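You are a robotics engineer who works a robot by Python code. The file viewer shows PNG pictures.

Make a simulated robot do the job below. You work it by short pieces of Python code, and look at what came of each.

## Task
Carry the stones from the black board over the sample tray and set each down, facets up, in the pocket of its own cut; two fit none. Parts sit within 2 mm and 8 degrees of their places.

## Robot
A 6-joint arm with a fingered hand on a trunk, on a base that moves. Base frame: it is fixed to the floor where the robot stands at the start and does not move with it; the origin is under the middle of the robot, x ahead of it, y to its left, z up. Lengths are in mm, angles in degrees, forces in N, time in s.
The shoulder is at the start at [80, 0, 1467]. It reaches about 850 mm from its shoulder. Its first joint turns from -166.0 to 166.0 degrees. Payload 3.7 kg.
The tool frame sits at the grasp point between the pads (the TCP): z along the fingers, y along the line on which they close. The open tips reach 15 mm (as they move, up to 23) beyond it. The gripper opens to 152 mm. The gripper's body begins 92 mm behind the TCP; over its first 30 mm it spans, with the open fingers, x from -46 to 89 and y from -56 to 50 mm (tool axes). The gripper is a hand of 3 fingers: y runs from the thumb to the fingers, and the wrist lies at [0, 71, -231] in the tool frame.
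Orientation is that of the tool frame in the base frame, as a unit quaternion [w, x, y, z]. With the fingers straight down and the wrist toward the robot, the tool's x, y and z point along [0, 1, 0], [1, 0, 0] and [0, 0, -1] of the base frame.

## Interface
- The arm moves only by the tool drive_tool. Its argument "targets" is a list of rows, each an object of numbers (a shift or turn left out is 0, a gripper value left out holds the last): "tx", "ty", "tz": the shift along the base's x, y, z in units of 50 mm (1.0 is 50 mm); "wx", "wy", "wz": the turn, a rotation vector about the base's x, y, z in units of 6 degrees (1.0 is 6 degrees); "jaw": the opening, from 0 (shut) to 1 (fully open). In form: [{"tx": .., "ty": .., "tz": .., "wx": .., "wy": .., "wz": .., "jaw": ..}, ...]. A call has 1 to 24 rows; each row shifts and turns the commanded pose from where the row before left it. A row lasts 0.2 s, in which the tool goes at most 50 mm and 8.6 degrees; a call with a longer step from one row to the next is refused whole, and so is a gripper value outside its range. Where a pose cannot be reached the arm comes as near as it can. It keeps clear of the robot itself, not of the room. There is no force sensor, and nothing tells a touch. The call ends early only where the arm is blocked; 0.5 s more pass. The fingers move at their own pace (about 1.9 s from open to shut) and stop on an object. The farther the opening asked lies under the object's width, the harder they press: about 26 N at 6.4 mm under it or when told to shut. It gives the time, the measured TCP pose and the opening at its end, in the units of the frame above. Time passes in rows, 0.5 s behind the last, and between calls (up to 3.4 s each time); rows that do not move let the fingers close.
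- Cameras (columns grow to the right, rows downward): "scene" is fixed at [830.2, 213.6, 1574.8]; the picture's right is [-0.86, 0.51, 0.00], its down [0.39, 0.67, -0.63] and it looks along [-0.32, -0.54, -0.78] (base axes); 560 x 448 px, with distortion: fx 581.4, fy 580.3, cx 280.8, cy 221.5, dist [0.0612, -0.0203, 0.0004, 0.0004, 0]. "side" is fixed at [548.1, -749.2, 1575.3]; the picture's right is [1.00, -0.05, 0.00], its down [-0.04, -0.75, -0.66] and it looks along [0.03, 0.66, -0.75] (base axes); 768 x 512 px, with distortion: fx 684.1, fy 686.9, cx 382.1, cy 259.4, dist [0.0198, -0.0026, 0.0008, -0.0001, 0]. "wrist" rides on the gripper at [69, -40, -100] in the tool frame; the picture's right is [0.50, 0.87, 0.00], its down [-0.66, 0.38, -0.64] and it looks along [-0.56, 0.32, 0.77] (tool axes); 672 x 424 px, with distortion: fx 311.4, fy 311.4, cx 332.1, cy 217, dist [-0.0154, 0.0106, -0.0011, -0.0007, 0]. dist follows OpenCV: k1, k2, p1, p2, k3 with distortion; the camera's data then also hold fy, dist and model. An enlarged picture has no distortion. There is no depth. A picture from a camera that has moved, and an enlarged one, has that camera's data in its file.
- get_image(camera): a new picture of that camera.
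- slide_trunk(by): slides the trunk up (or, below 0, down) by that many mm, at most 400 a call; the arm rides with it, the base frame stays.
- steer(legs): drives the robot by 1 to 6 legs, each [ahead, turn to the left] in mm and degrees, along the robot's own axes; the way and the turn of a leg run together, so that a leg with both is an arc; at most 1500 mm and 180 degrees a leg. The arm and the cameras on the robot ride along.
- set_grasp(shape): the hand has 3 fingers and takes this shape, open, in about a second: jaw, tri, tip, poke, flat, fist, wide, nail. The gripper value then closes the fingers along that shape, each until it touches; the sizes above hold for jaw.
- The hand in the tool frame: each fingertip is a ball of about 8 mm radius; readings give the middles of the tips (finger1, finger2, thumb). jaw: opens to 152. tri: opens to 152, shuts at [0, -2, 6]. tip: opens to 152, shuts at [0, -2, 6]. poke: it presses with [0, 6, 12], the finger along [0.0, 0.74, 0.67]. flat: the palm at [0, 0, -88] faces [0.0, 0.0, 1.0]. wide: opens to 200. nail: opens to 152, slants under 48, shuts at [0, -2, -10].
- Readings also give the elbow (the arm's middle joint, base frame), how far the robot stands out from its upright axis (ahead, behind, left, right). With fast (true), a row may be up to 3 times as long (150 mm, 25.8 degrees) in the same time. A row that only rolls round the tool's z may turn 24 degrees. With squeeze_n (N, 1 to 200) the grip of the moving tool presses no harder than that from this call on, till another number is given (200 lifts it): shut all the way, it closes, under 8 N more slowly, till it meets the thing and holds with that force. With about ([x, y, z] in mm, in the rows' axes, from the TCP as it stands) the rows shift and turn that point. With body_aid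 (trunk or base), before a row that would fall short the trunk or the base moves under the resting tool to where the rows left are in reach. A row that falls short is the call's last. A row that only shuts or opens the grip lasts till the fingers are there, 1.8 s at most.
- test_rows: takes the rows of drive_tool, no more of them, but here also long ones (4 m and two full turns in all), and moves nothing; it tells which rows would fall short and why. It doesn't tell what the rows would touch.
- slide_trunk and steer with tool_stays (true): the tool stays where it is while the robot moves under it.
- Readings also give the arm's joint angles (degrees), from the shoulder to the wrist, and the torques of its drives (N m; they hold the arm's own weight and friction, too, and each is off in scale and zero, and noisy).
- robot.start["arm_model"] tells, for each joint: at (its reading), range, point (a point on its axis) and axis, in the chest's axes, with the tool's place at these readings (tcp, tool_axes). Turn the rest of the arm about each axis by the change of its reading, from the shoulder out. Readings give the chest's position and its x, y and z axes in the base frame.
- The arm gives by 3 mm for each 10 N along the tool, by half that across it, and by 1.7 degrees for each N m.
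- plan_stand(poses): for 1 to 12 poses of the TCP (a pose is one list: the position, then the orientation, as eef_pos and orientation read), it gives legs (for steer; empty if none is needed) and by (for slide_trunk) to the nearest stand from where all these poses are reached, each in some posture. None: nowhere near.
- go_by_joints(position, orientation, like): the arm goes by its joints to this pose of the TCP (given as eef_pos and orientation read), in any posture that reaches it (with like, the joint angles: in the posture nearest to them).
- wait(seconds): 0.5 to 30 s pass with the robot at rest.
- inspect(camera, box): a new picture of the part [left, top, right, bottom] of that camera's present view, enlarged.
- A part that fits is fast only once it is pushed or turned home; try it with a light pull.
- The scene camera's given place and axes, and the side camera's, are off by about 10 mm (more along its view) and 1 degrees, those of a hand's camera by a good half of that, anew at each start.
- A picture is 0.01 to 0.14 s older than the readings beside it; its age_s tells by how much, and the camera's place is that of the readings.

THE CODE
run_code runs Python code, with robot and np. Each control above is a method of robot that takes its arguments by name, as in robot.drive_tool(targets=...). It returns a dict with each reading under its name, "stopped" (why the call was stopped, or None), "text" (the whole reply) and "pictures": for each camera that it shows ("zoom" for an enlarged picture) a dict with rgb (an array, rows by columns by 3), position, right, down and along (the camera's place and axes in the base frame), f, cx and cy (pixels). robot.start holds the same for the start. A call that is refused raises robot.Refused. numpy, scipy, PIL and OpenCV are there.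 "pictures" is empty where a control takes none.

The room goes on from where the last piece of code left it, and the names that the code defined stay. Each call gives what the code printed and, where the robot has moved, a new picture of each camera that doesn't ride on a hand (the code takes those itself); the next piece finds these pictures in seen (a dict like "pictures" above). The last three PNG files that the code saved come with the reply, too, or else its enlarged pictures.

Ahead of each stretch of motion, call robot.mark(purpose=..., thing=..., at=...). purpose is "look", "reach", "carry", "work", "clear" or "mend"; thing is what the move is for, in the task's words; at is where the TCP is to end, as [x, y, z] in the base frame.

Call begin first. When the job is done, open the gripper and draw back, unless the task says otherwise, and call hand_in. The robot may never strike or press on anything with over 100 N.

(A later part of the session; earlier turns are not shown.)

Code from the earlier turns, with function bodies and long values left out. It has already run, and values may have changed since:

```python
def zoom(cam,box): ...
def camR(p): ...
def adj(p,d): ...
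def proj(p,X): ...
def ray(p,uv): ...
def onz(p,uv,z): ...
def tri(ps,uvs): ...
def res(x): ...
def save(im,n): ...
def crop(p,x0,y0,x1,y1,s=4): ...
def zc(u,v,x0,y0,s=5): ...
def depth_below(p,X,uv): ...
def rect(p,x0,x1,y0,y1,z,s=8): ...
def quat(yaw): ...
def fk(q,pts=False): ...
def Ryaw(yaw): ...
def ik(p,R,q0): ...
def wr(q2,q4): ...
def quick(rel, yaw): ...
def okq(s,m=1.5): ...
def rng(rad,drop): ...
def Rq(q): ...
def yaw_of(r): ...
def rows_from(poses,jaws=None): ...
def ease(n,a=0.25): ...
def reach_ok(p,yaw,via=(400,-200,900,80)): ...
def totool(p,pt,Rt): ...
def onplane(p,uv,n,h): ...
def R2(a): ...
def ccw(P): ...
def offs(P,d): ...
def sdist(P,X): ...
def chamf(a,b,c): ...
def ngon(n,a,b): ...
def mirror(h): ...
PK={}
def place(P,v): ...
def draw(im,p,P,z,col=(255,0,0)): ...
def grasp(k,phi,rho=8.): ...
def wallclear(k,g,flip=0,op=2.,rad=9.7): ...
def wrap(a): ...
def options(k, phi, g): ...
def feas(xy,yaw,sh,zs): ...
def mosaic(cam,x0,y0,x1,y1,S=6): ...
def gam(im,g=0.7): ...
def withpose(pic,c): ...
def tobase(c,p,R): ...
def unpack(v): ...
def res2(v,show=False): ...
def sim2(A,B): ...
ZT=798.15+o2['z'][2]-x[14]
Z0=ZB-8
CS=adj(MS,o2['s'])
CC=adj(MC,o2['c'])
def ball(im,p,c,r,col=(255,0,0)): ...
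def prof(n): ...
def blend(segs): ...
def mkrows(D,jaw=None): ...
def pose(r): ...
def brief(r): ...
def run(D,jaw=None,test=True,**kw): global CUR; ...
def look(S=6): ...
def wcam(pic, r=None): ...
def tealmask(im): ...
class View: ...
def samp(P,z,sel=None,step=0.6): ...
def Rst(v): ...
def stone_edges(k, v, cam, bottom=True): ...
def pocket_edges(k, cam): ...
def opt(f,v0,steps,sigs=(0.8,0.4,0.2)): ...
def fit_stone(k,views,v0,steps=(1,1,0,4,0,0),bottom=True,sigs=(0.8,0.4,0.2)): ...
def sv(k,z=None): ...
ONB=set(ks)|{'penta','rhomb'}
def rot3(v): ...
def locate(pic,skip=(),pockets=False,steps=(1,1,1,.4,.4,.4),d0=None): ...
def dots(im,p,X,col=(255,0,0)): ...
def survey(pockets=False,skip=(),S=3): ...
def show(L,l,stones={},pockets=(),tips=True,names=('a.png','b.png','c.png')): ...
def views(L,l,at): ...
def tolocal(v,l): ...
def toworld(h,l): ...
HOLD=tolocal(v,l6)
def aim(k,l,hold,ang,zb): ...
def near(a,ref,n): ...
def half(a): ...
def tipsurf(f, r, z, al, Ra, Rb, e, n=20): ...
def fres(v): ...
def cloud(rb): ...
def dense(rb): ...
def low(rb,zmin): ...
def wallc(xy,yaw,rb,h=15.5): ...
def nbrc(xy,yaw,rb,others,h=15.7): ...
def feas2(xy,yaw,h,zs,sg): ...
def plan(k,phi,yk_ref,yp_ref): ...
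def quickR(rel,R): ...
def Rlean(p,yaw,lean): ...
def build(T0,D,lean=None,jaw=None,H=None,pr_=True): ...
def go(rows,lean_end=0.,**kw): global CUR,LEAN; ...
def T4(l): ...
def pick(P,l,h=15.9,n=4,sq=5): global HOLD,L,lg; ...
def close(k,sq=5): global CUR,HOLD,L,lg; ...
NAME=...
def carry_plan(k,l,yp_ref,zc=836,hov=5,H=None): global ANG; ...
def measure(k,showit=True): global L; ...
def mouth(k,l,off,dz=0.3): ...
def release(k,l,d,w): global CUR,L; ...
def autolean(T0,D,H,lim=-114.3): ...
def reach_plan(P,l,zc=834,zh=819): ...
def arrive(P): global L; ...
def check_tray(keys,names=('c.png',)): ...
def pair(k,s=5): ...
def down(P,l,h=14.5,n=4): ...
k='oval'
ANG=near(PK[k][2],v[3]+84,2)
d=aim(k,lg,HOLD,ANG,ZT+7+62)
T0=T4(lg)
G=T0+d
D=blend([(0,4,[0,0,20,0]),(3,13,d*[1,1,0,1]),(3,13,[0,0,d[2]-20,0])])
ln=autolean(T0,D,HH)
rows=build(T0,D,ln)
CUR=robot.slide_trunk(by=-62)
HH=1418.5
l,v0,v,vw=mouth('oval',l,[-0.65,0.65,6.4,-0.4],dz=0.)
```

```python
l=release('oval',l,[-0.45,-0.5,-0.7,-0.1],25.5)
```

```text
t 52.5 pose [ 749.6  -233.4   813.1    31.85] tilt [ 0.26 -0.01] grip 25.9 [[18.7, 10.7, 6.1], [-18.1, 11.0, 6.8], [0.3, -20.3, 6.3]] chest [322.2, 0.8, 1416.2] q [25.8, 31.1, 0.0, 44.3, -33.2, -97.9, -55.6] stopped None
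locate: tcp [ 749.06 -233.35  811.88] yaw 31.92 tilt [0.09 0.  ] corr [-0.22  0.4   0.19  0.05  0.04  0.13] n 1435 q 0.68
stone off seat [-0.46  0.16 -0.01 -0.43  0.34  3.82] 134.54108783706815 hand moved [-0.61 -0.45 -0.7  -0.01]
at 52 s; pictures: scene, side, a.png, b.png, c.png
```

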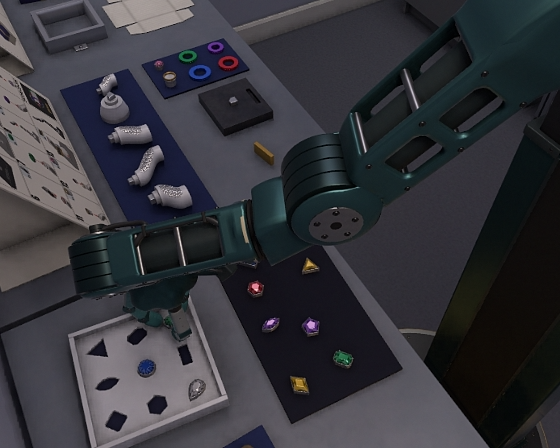

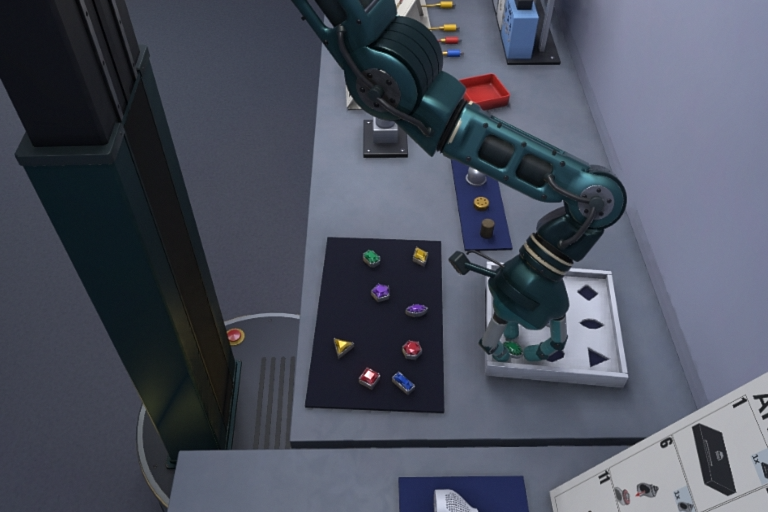

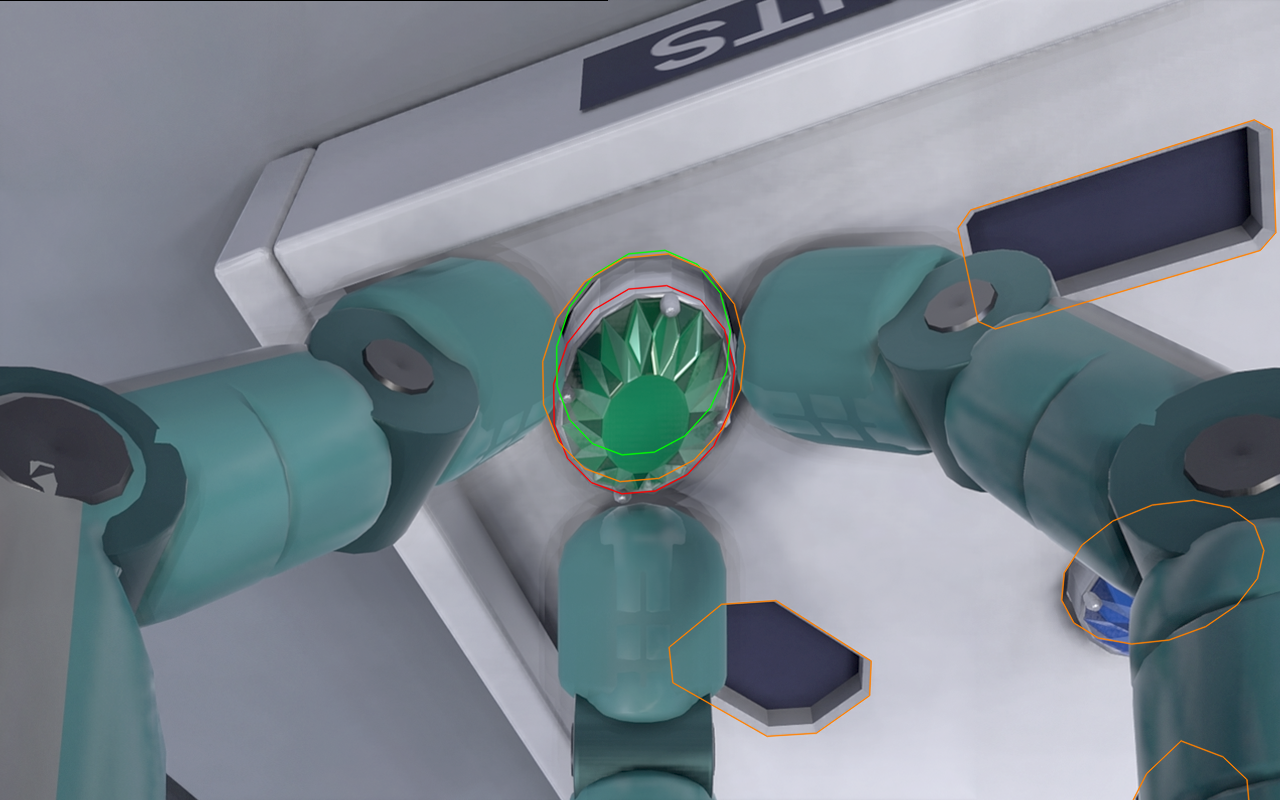

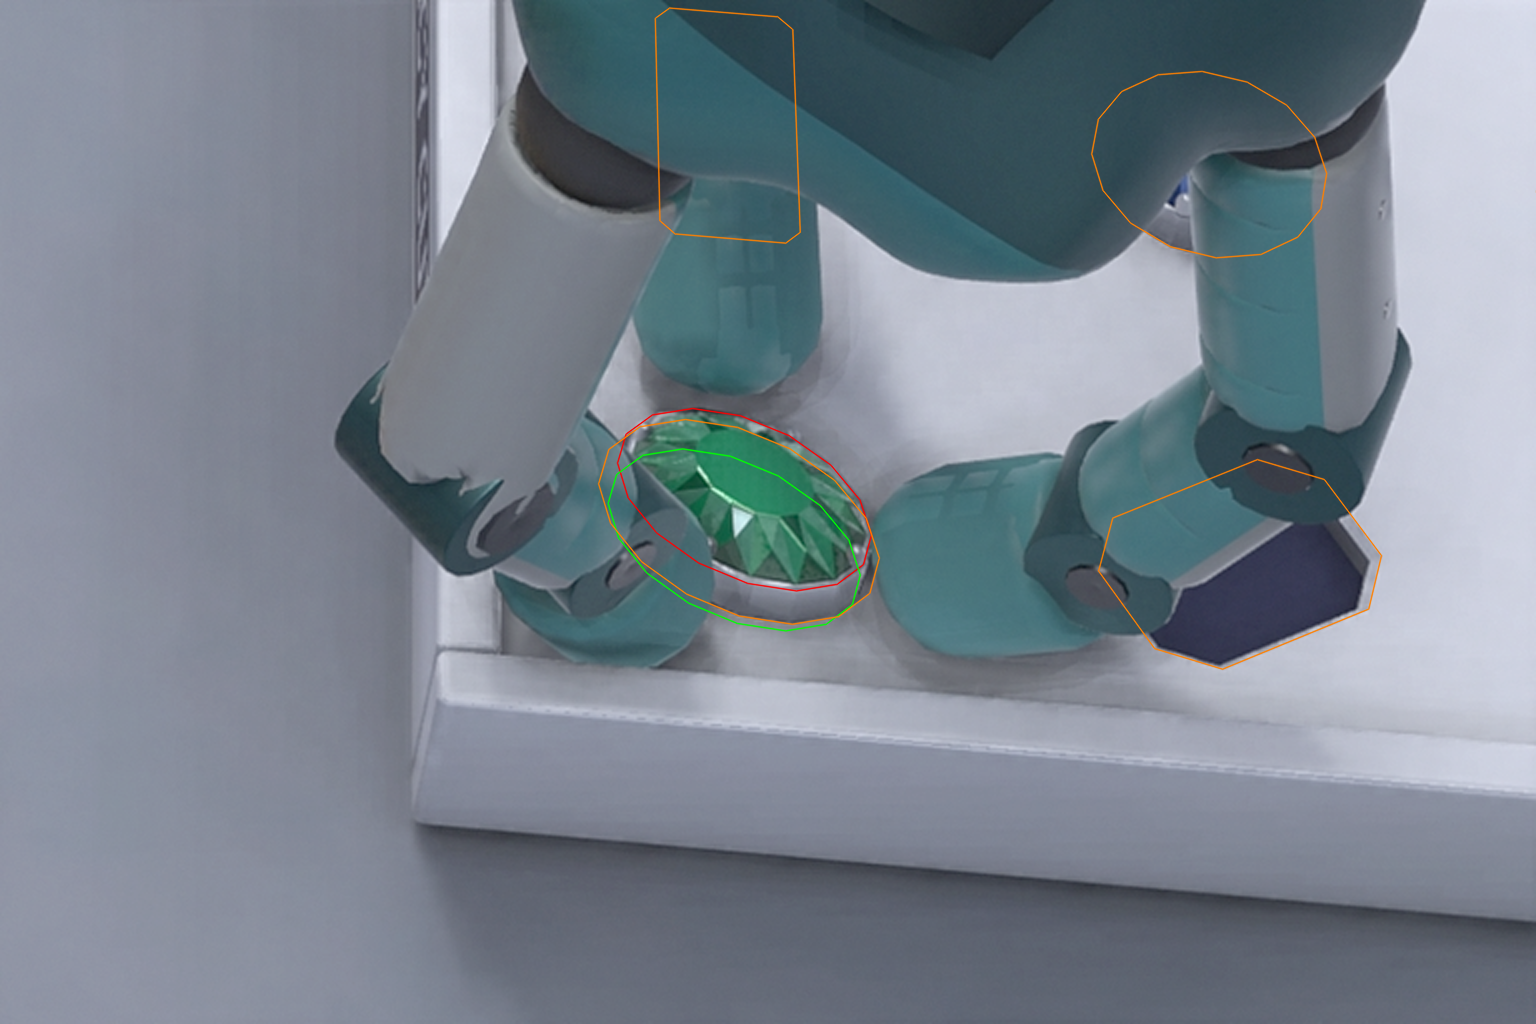

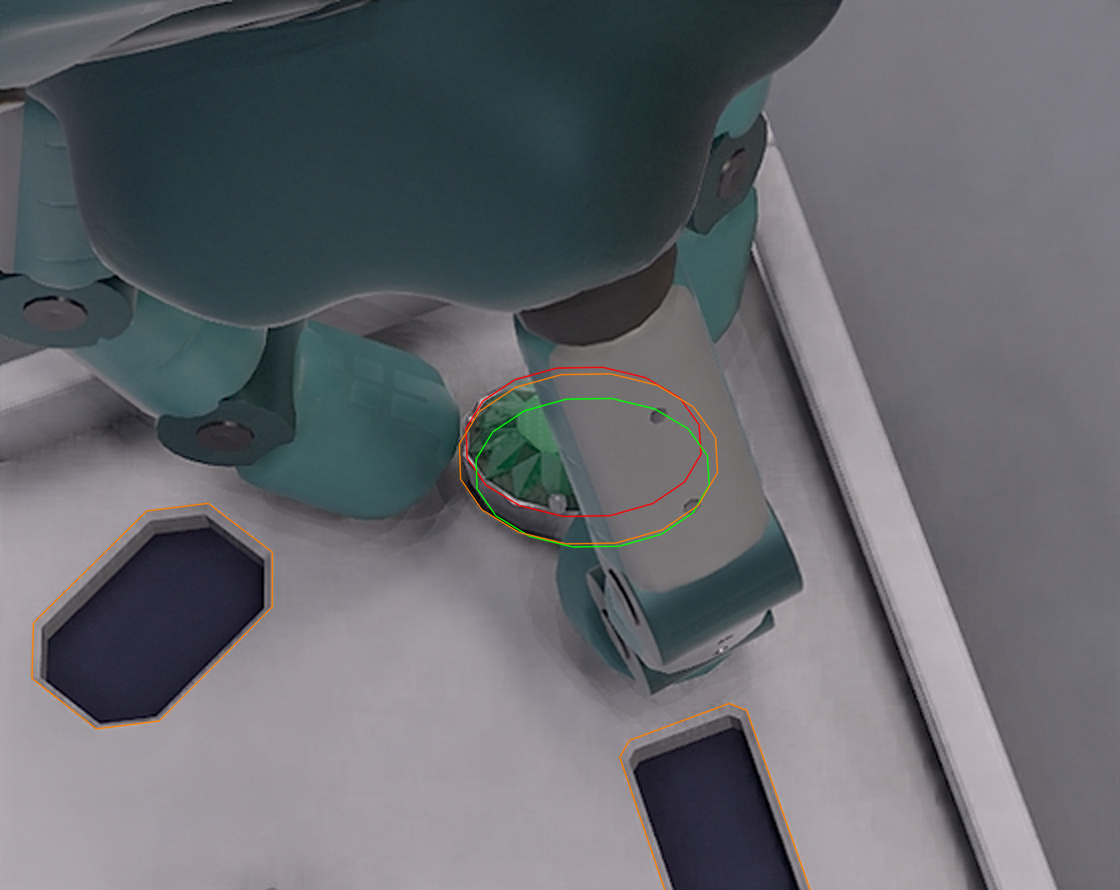

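```python
HH=1416.5
P=plan('square',0,27,97)
T0,D,ln,G=reach_plan(P,l);rows=build(T0,D,ln,{4:2*(P['g']['r']+2.6-8)},pr_=False)
robot.mark(purpose='reach',thing=NAME['square'],at=[float(G[0]),float(G[1]),802.])
go(rows,ln[-1]);l=arrive(P);check_tray(['round','oval'])
```

```text
square phi 0 yaw 26.6 -> 97.4 [ 551.31 -264.68] [ 871.08 -137.98] r 20.6 fr 0 ang [ 0. -6.  6.] wall held [12.54 -0.54 12.78] open [11.77 -2.67 12.  ] nbr [(np.float64(3.7), 'bag'), (np.float64(3.5), 'bag')]
rows 11 lean max 0.0 end 0.0 z near rim [815. 823. 831. 834. 834.]
q6 min -107.5 q7 56..79 q2 min 3.0 slack min 22.9
t 55.2 pose [ 551.9  -263.2   818.8    26.82] tilt [ 0.2  -0.12] grip 31.9 [[20.7, 12.1, 5.5], [-20.1, 11.5, 5.4], [-0.4, -23.7, 6.0]] chest [322.6, 0.6, 1416.2] q [47.9, 2.3, 0.0, 89.4, -39.1, -100.9, -79.0] stopped None
locate: tcp [ 549.83 -263.56  818.69] yaw 26.92 tilt [ 0.25 -0.02] corr [-1.67 -0.32  1.71  0.17  0.03  0.25] n 787 q 0.75
stone moved [ 0.04  0.02 -0.08] 418.99138524880607 hand off [-1.48  1.13 -0.31  0.34]
round off seat [-0.13 -0.48  0.15 -1.21  0.3  -0.07] 176
oval off seat [ 0.61  0.39 -0.23 -1.32  2.09 -0.63] 182
at 55 s; pictures: scene, side, a.png, b.png, c.png
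```

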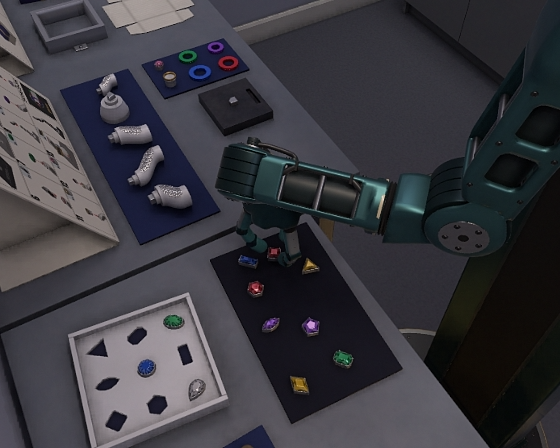

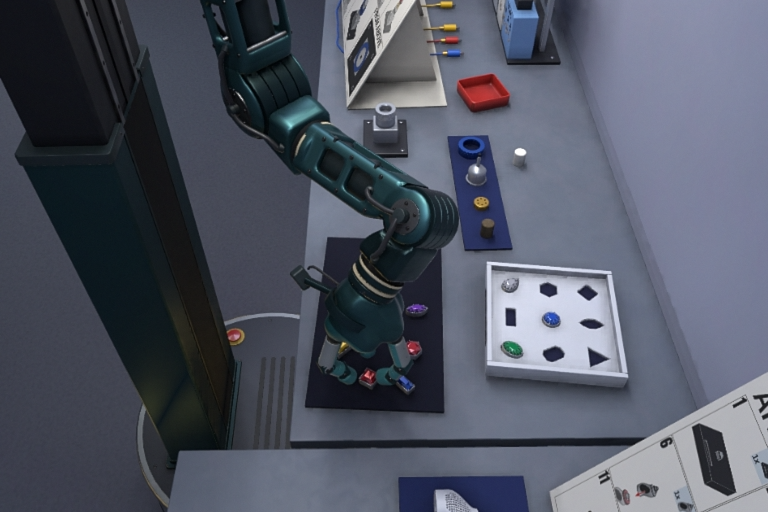

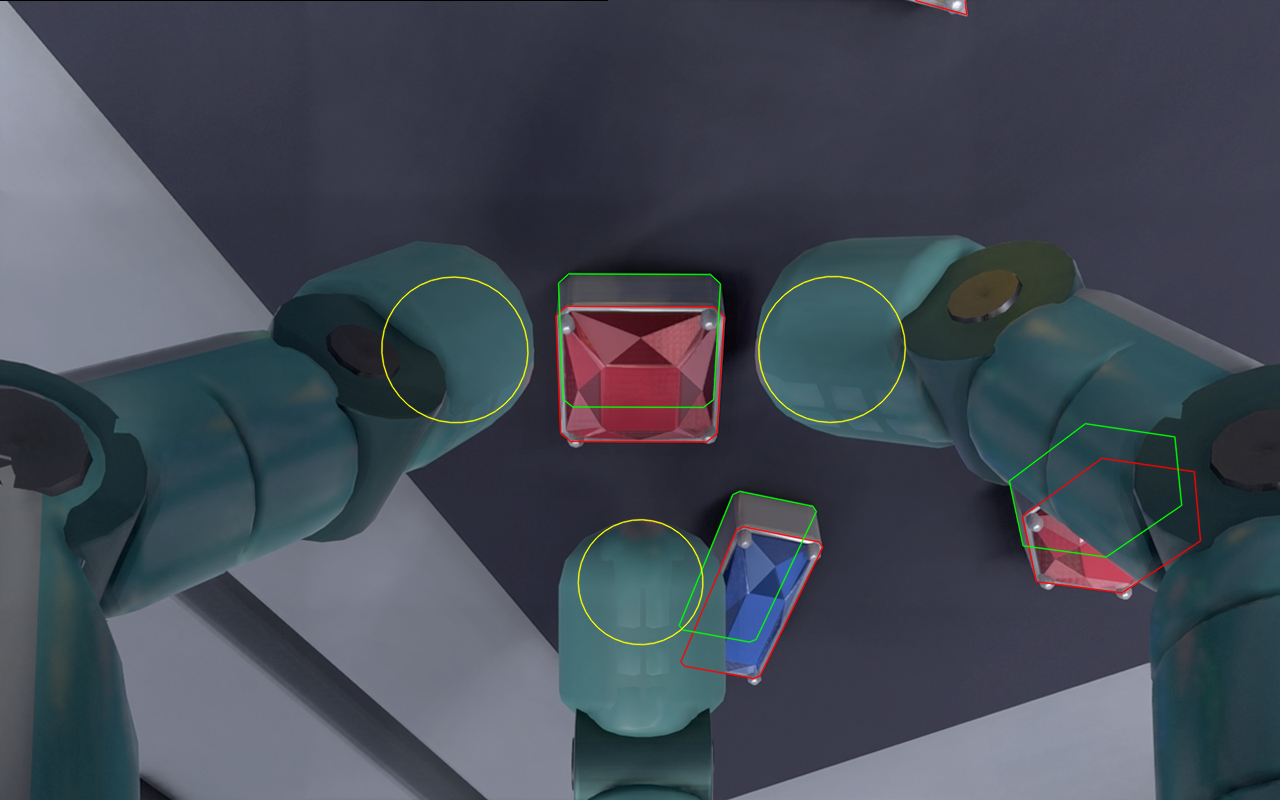

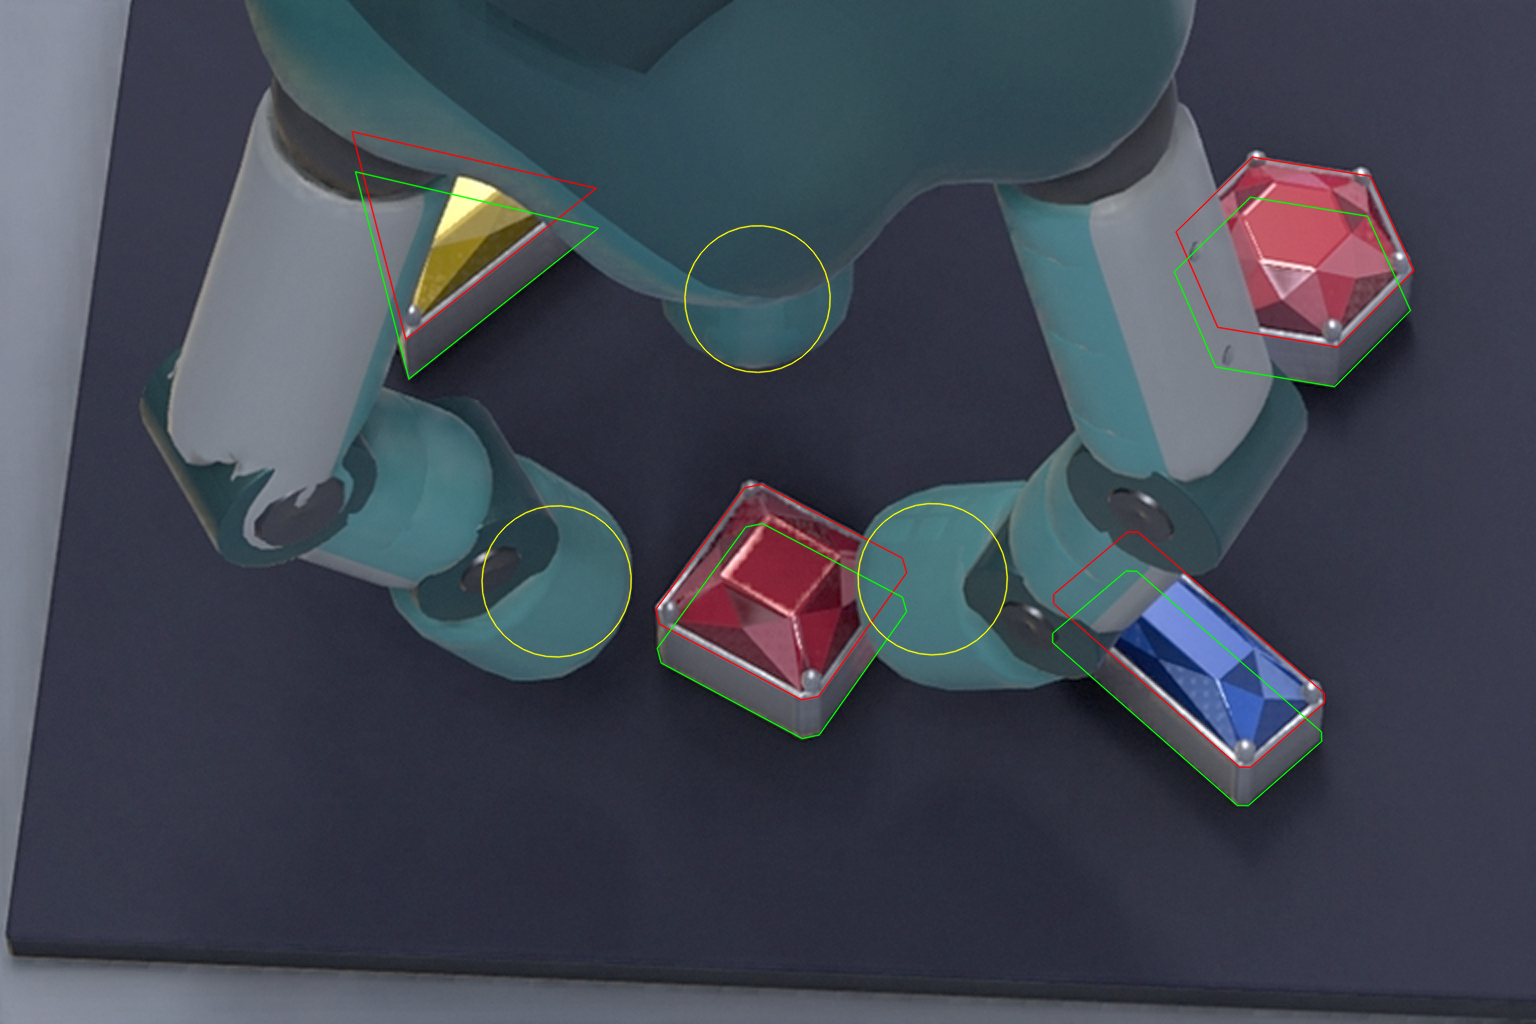

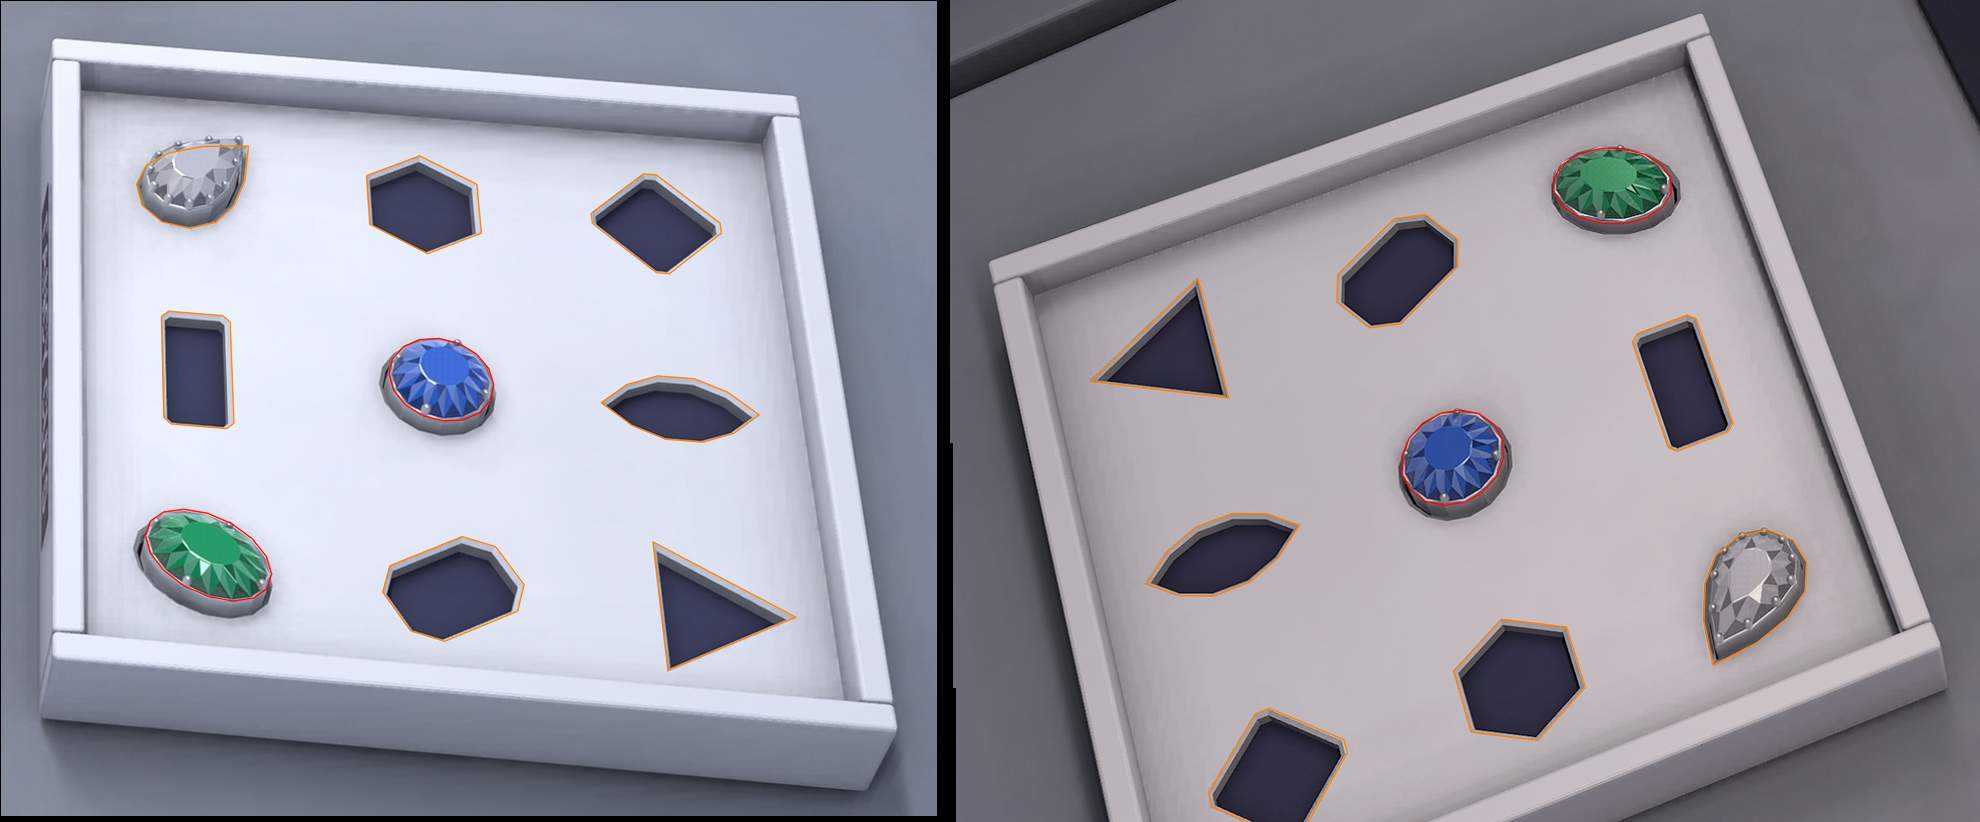

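```python
l=down(P,l)
if 13.3<l['p'][2]-Z0<15.4: v=close('square')
```

```text
down [  1.48  -1.13 -17.04  -0.34]
q6 min -100.6 q7 76..79 q2 min 2.9 slack min 110.0
t 56.3 pose [ 553.3 -265.3  803.1   26.4] tilt [0.32 0.07] grip 31.9 [[20.7, 12.1, 5.5], [-20.1, 11.5, 5.4], [-0.4, -23.7, 6.0]] chest [322.4, 0.7, 1416.2] q [47.9, 3.5, 0.0, 84.3, -38.6, -98.1, -76.3] stopped None
locate: tcp [ 552.67 -266.28  801.93] yaw 26.49 tilt [0.29 0.06] corr [-0.88 -0.18  1.36  0.19  0.03 -0.03] n 914 q 0.74
h 14.78 off [ 1.36 -1.6   0.28 -0.09]
t 57.4 pose [ 553.2 -265.2  803.2   26.4] tilt [0.32 0.07] grip 22.0 [[16.5, 9.8, 4.8], [-13.7, 8.3, 6.4], [0.3, -18.1, 6.3]] chest [322.5, 0.6, 1416.2] q [47.9, 3.5, 0.0, 84.4, -38.6, -98.1, -76.3] stopped None
locate: tcp [ 552.64 -266.17  802.  ] yaw 26.48 tilt [0.33 0.06] corr [-0.79 -0.13  1.23  0.2  -0.02 -0.02] n 680 q 0.71
h 14.85 stone [ 552.81 -265.38  787.15   55.83    0.      0.  ] moved [-0.24  0.45 -0.75] 262.4483627072932
hold [ 0.65  0.42 14.85]
at 57 s; pictures: scene, side, a.png, b.png, c.png
```

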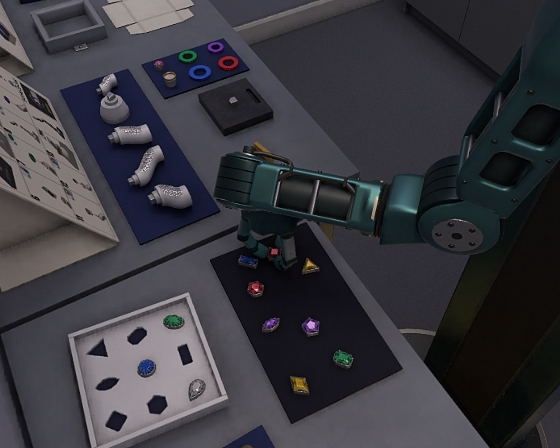

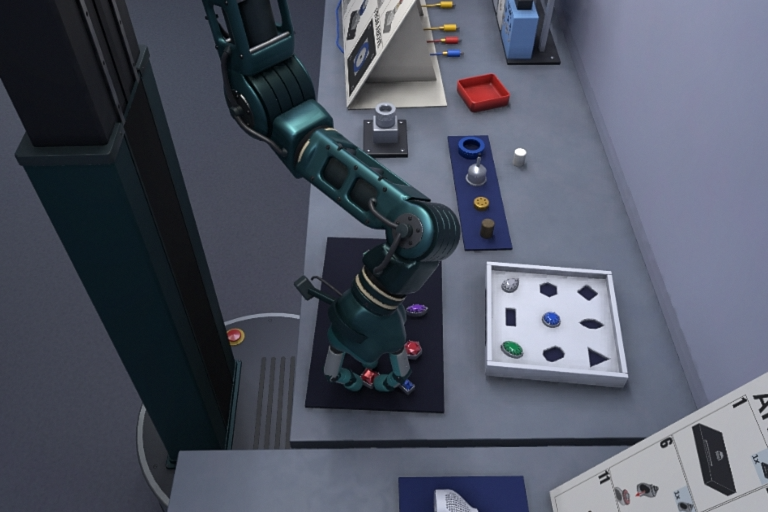

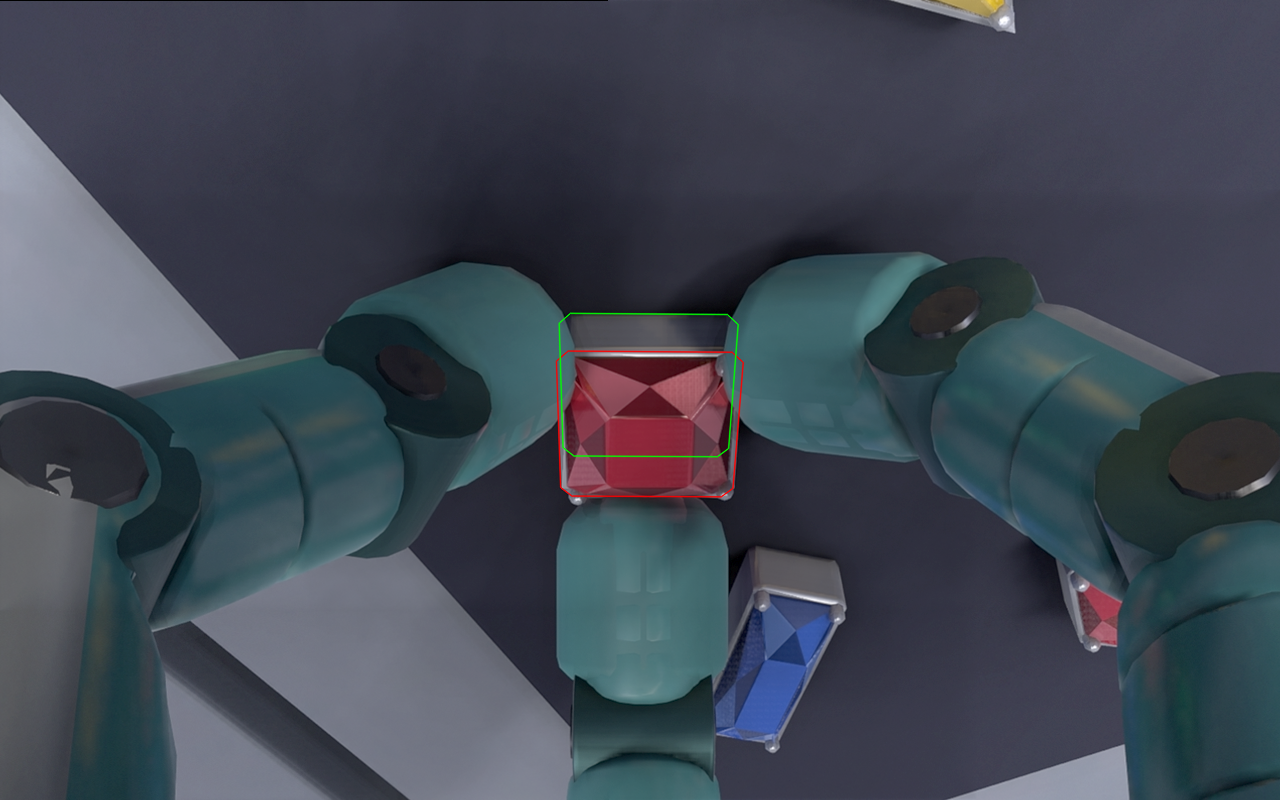

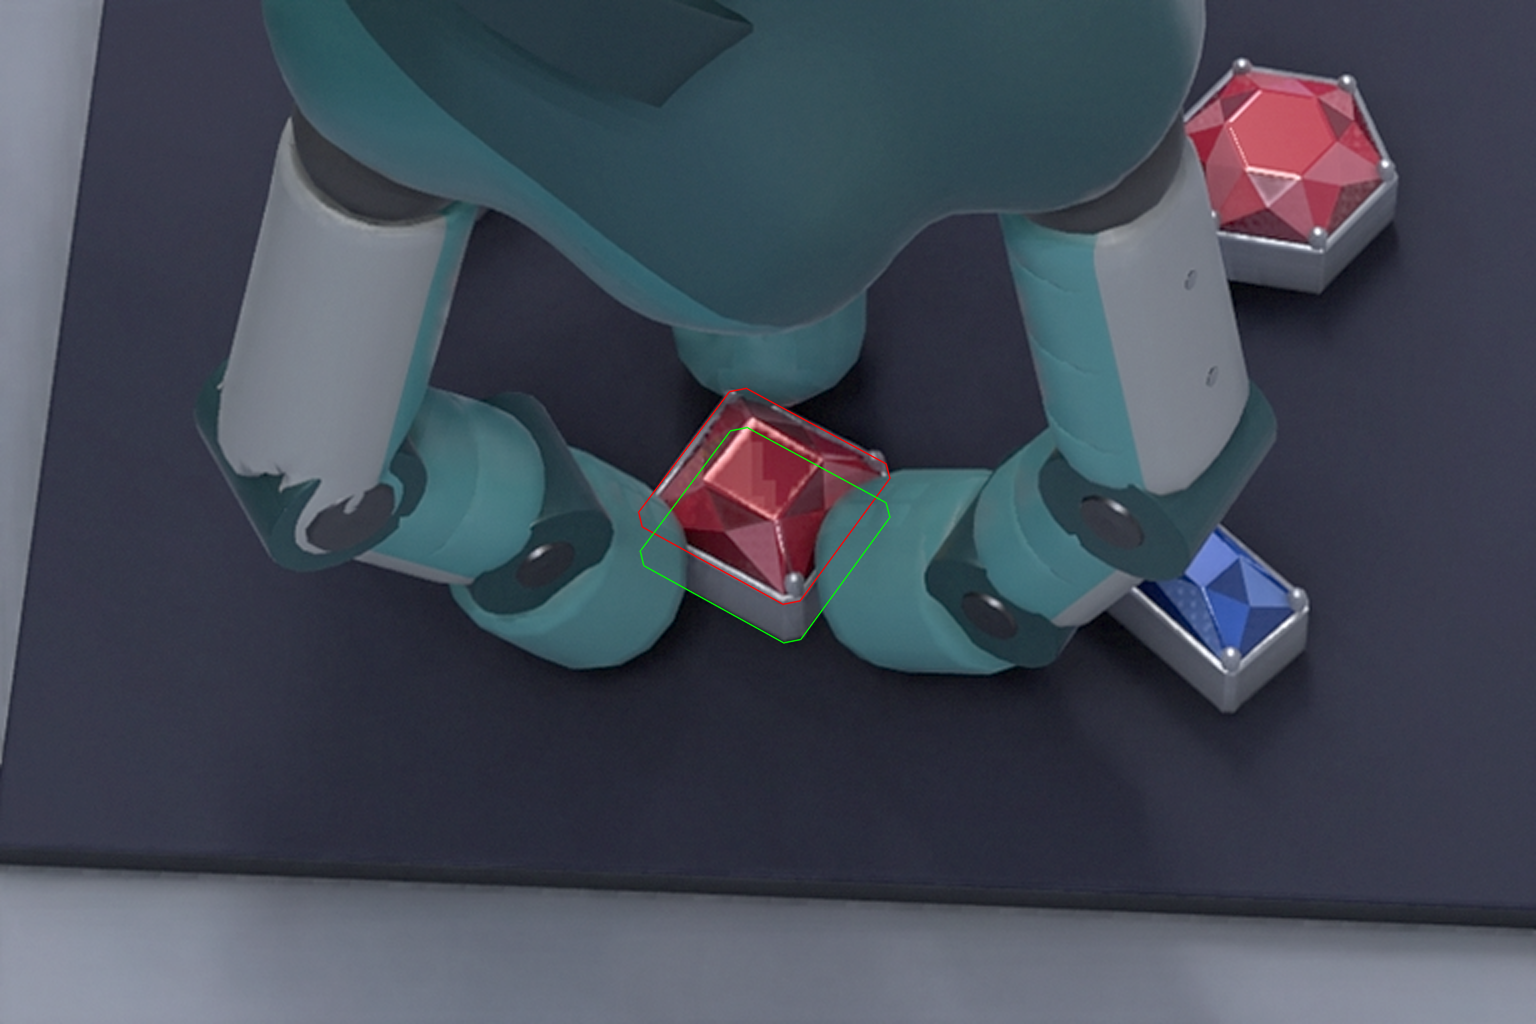

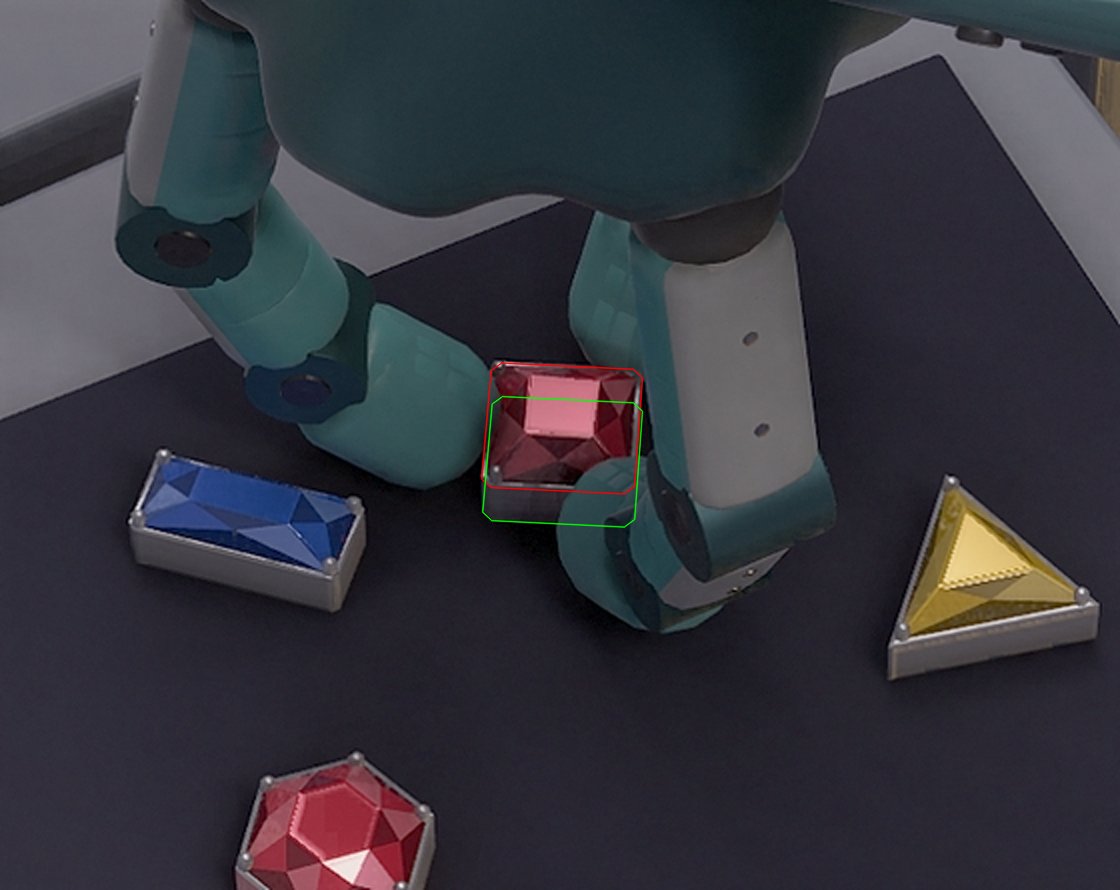

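```python
Sn=withpose(robot.start['pictures']['side'],CS);Cn=withpose(robot.start['pictures']['scene'],CC)
print('table back edge',onz(Sn,[(628,215),(655,290),(700,405)],783))
c0=tri([Sn,Cn],[(549,492),(120,242)]);print('poster foot',c0)
# the poster's near edge: cut the two planes through its picture lines
n1=np.cross(ray(Sn,(549,492))[0],ray(Sn,(767,372))[0]);n2=np.cross(ray(Cn,(120,242))[0],ray(Cn,(57,208))[0]);dr=np.cross(n1,n2);dr/=dr[2]
for z in (850,900,950,1000): print(c0+dr*(z-c0[2]))
T0,D,ln,G=carry_plan('square',lg,97);rows=build(T0,D,ln,pr_=False)
```

```text
table back edge [[ 982.83   32.94  783.  ]
 [ 979.3  -123.96  783.  ]
 [ 979.36 -314.48  783.  ]]
poster foot [ 760.58 -423.83  786.15]
[ 794.32 -426.11  850.  ]
[ 820.74 -427.9   900.  ]
[ 847.16 -429.69  950.  ]
[ 873.58 -431.48 1000.  ]
goal [ 873.42 -137.13  817.5    98.08] wall [11.11 -3.66  9.95] lean max 0.0 end 0.0 18
q6 min -102.7 q7 77..96 q2 min 3.5 slack min 13.2
at 57 s; pictures: none, as the robot has not moved
```

```python
ONB.discard('square')
robot.mark(purpose='carry',thing=NAME['square'],at=[float(G[0]),float(G[1]),812.])
go(rows,ln[-1]);l,v0,v,vw=measure('square')
```

```text
t 61.5 pose [ 873.2  -135.9   817.     97.68] tilt [-0.01  0.11] grip 21.7 [[16.5, 9.8, 4.8], [-13.7, 8.3, 6.4], [0.3, -18.1, 6.3]] chest [322.5, 0.7, 1416.2] q [8.4, 35.3, 0.0, 37.6, -42.2, -66.7, -90.8] stopped None
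locate: tcp [ 873.02 -136.95  816.43] yaw 97.74 tilt [-0.23  0.13] corr [-0.94  0.29 -0.03  0.01  0.29 -0.01] n 739 q 0.65
off pocket: by hold [-0.47  0.13  3.93 -0.33] by 3 cams [ 0.03 -0.42  2.84 -0.25] wrist [-0.39 -0.84  3.93 -0.56] tilt [-0.2   0.28]
at 62 s; pictures: scene, side, a.png, b.png, c.png
```

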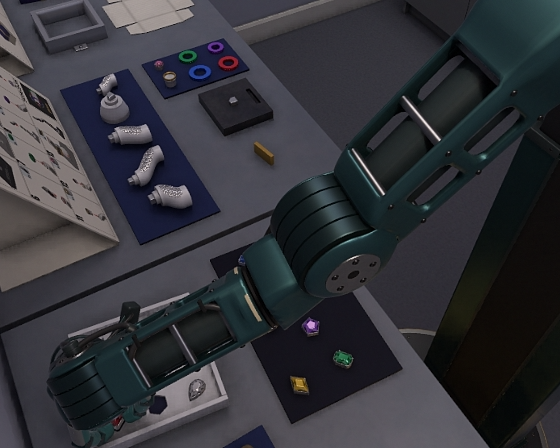

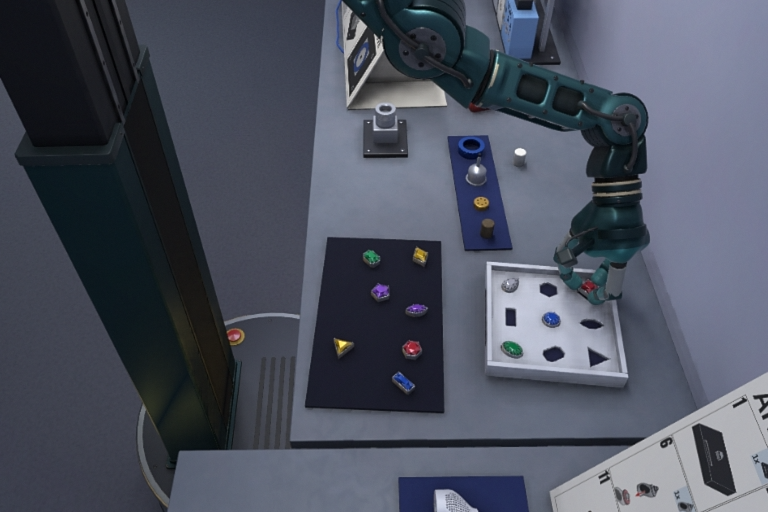

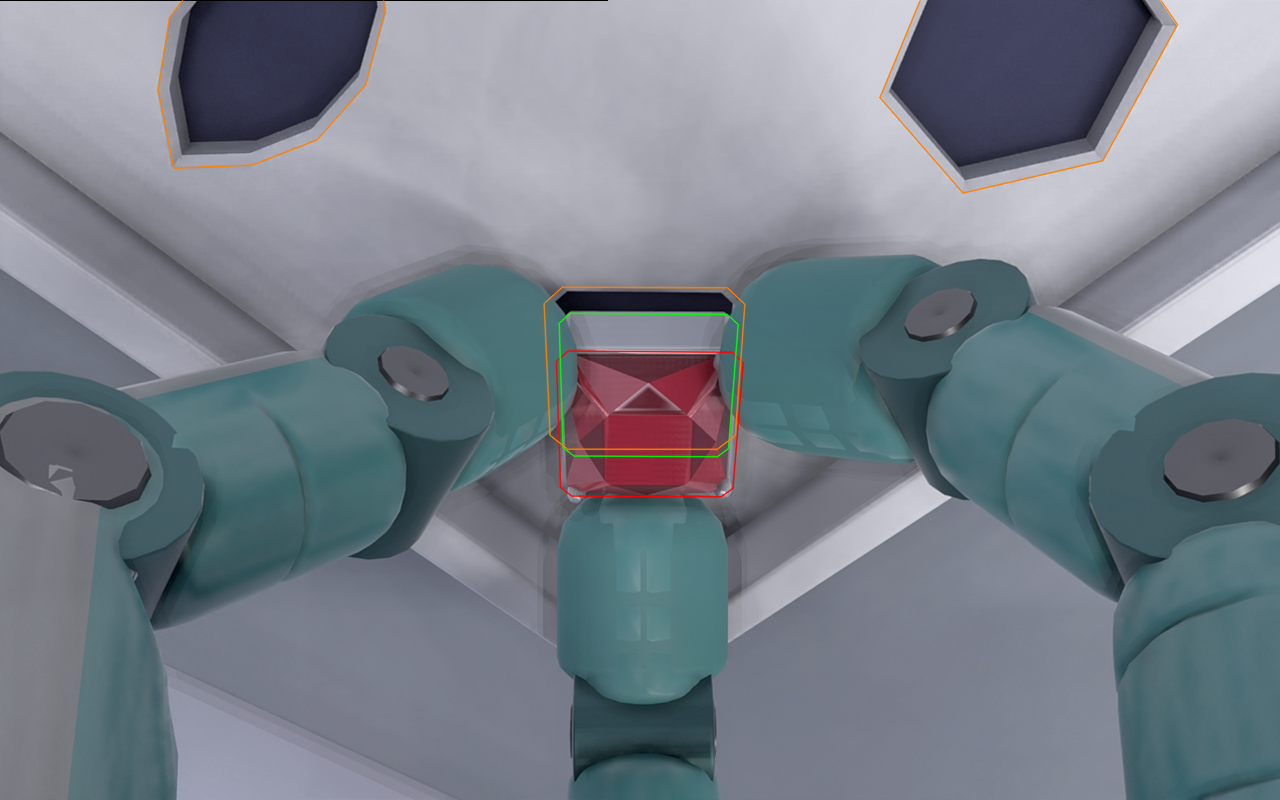

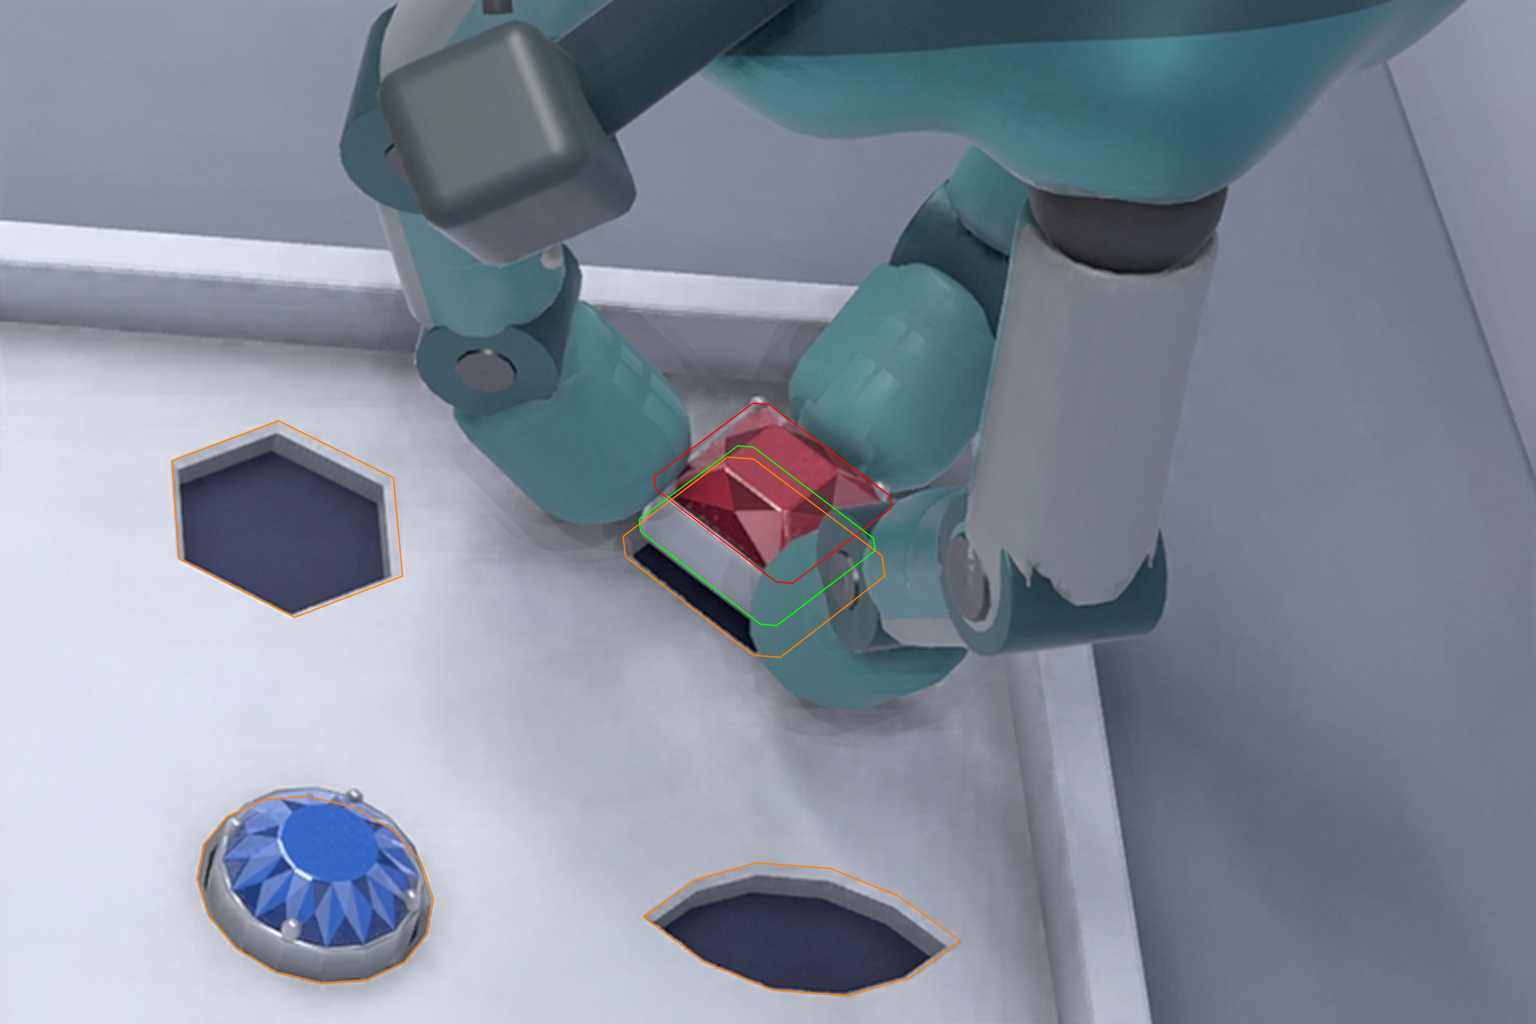

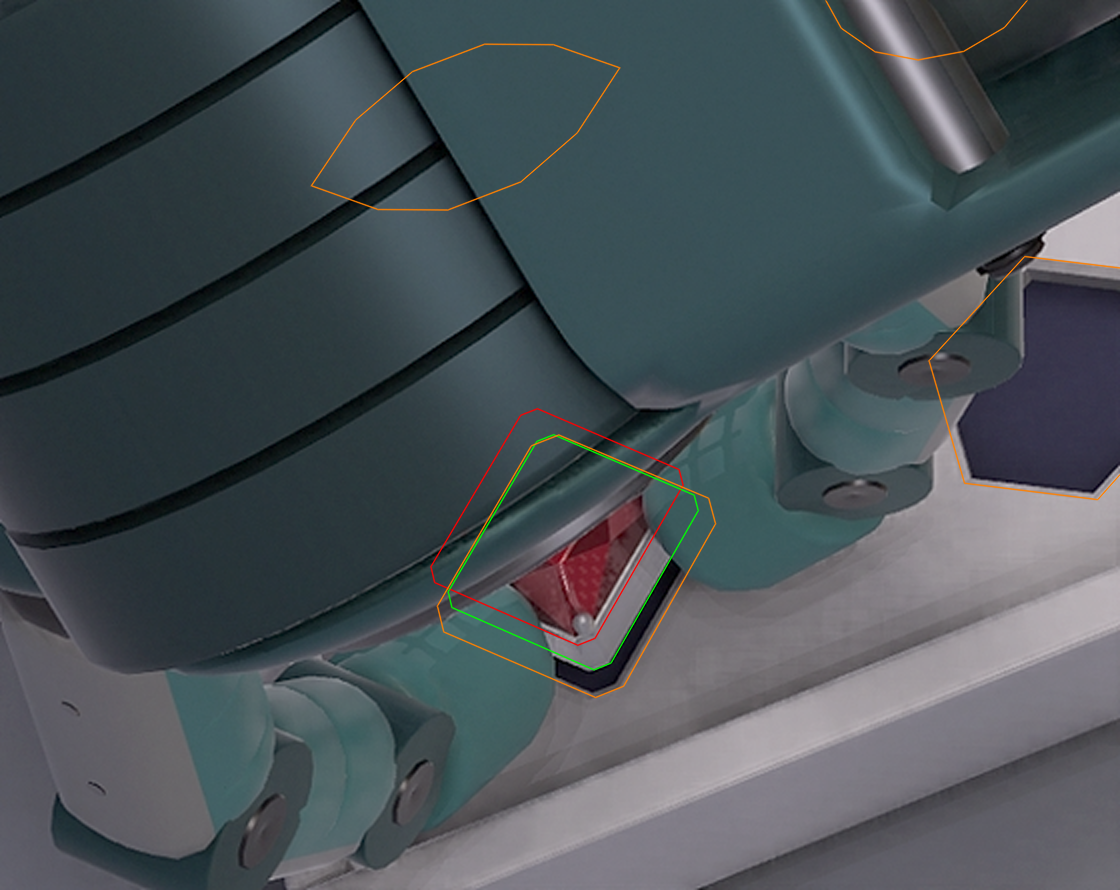

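```python
l,v0,v,vw=mouth('square',l,[-0.4,-0.05,3.8,-0.35],dz=0.1)
```

```text
move [ 0.4   0.05 -3.7   0.35]
q6 min -66.1 q7 90..90 q2 min 35.7 slack min 10.2
t 62.6 pose [ 873.6  -136.6   813.2    98.38] tilt [-0.02  0.23] grip 21.8 [[16.2, 9.3, 4.9], [-14.0, 7.8, 5.4], [0.3, -18.1, 6.3]] chest [322.3, 0.7, 1416.2] q [8.3, 35.8, 0.0, 35.8, -42.6, -65.5, -90.2] stopped None
locate: tcp [ 873.17 -136.53  813.31] yaw 98.24 tilt [-0.3   0.12] corr [-1.   -0.38  1.15  0.    0.36  0.03] n 721 q 0.65
off pocket: by hold [-0.34  0.54  0.81  0.16] by 3 cams [ 0.15 -0.01 -0.15 -0.21] wrist [-0.61  0.24  0.81  0.24] tilt [-0.22  0.34]
moved [ 0.15  0.42 -3.12  0.5 ]
at 63 s; pictures: scene, side, a.png, b.png, c.png
```

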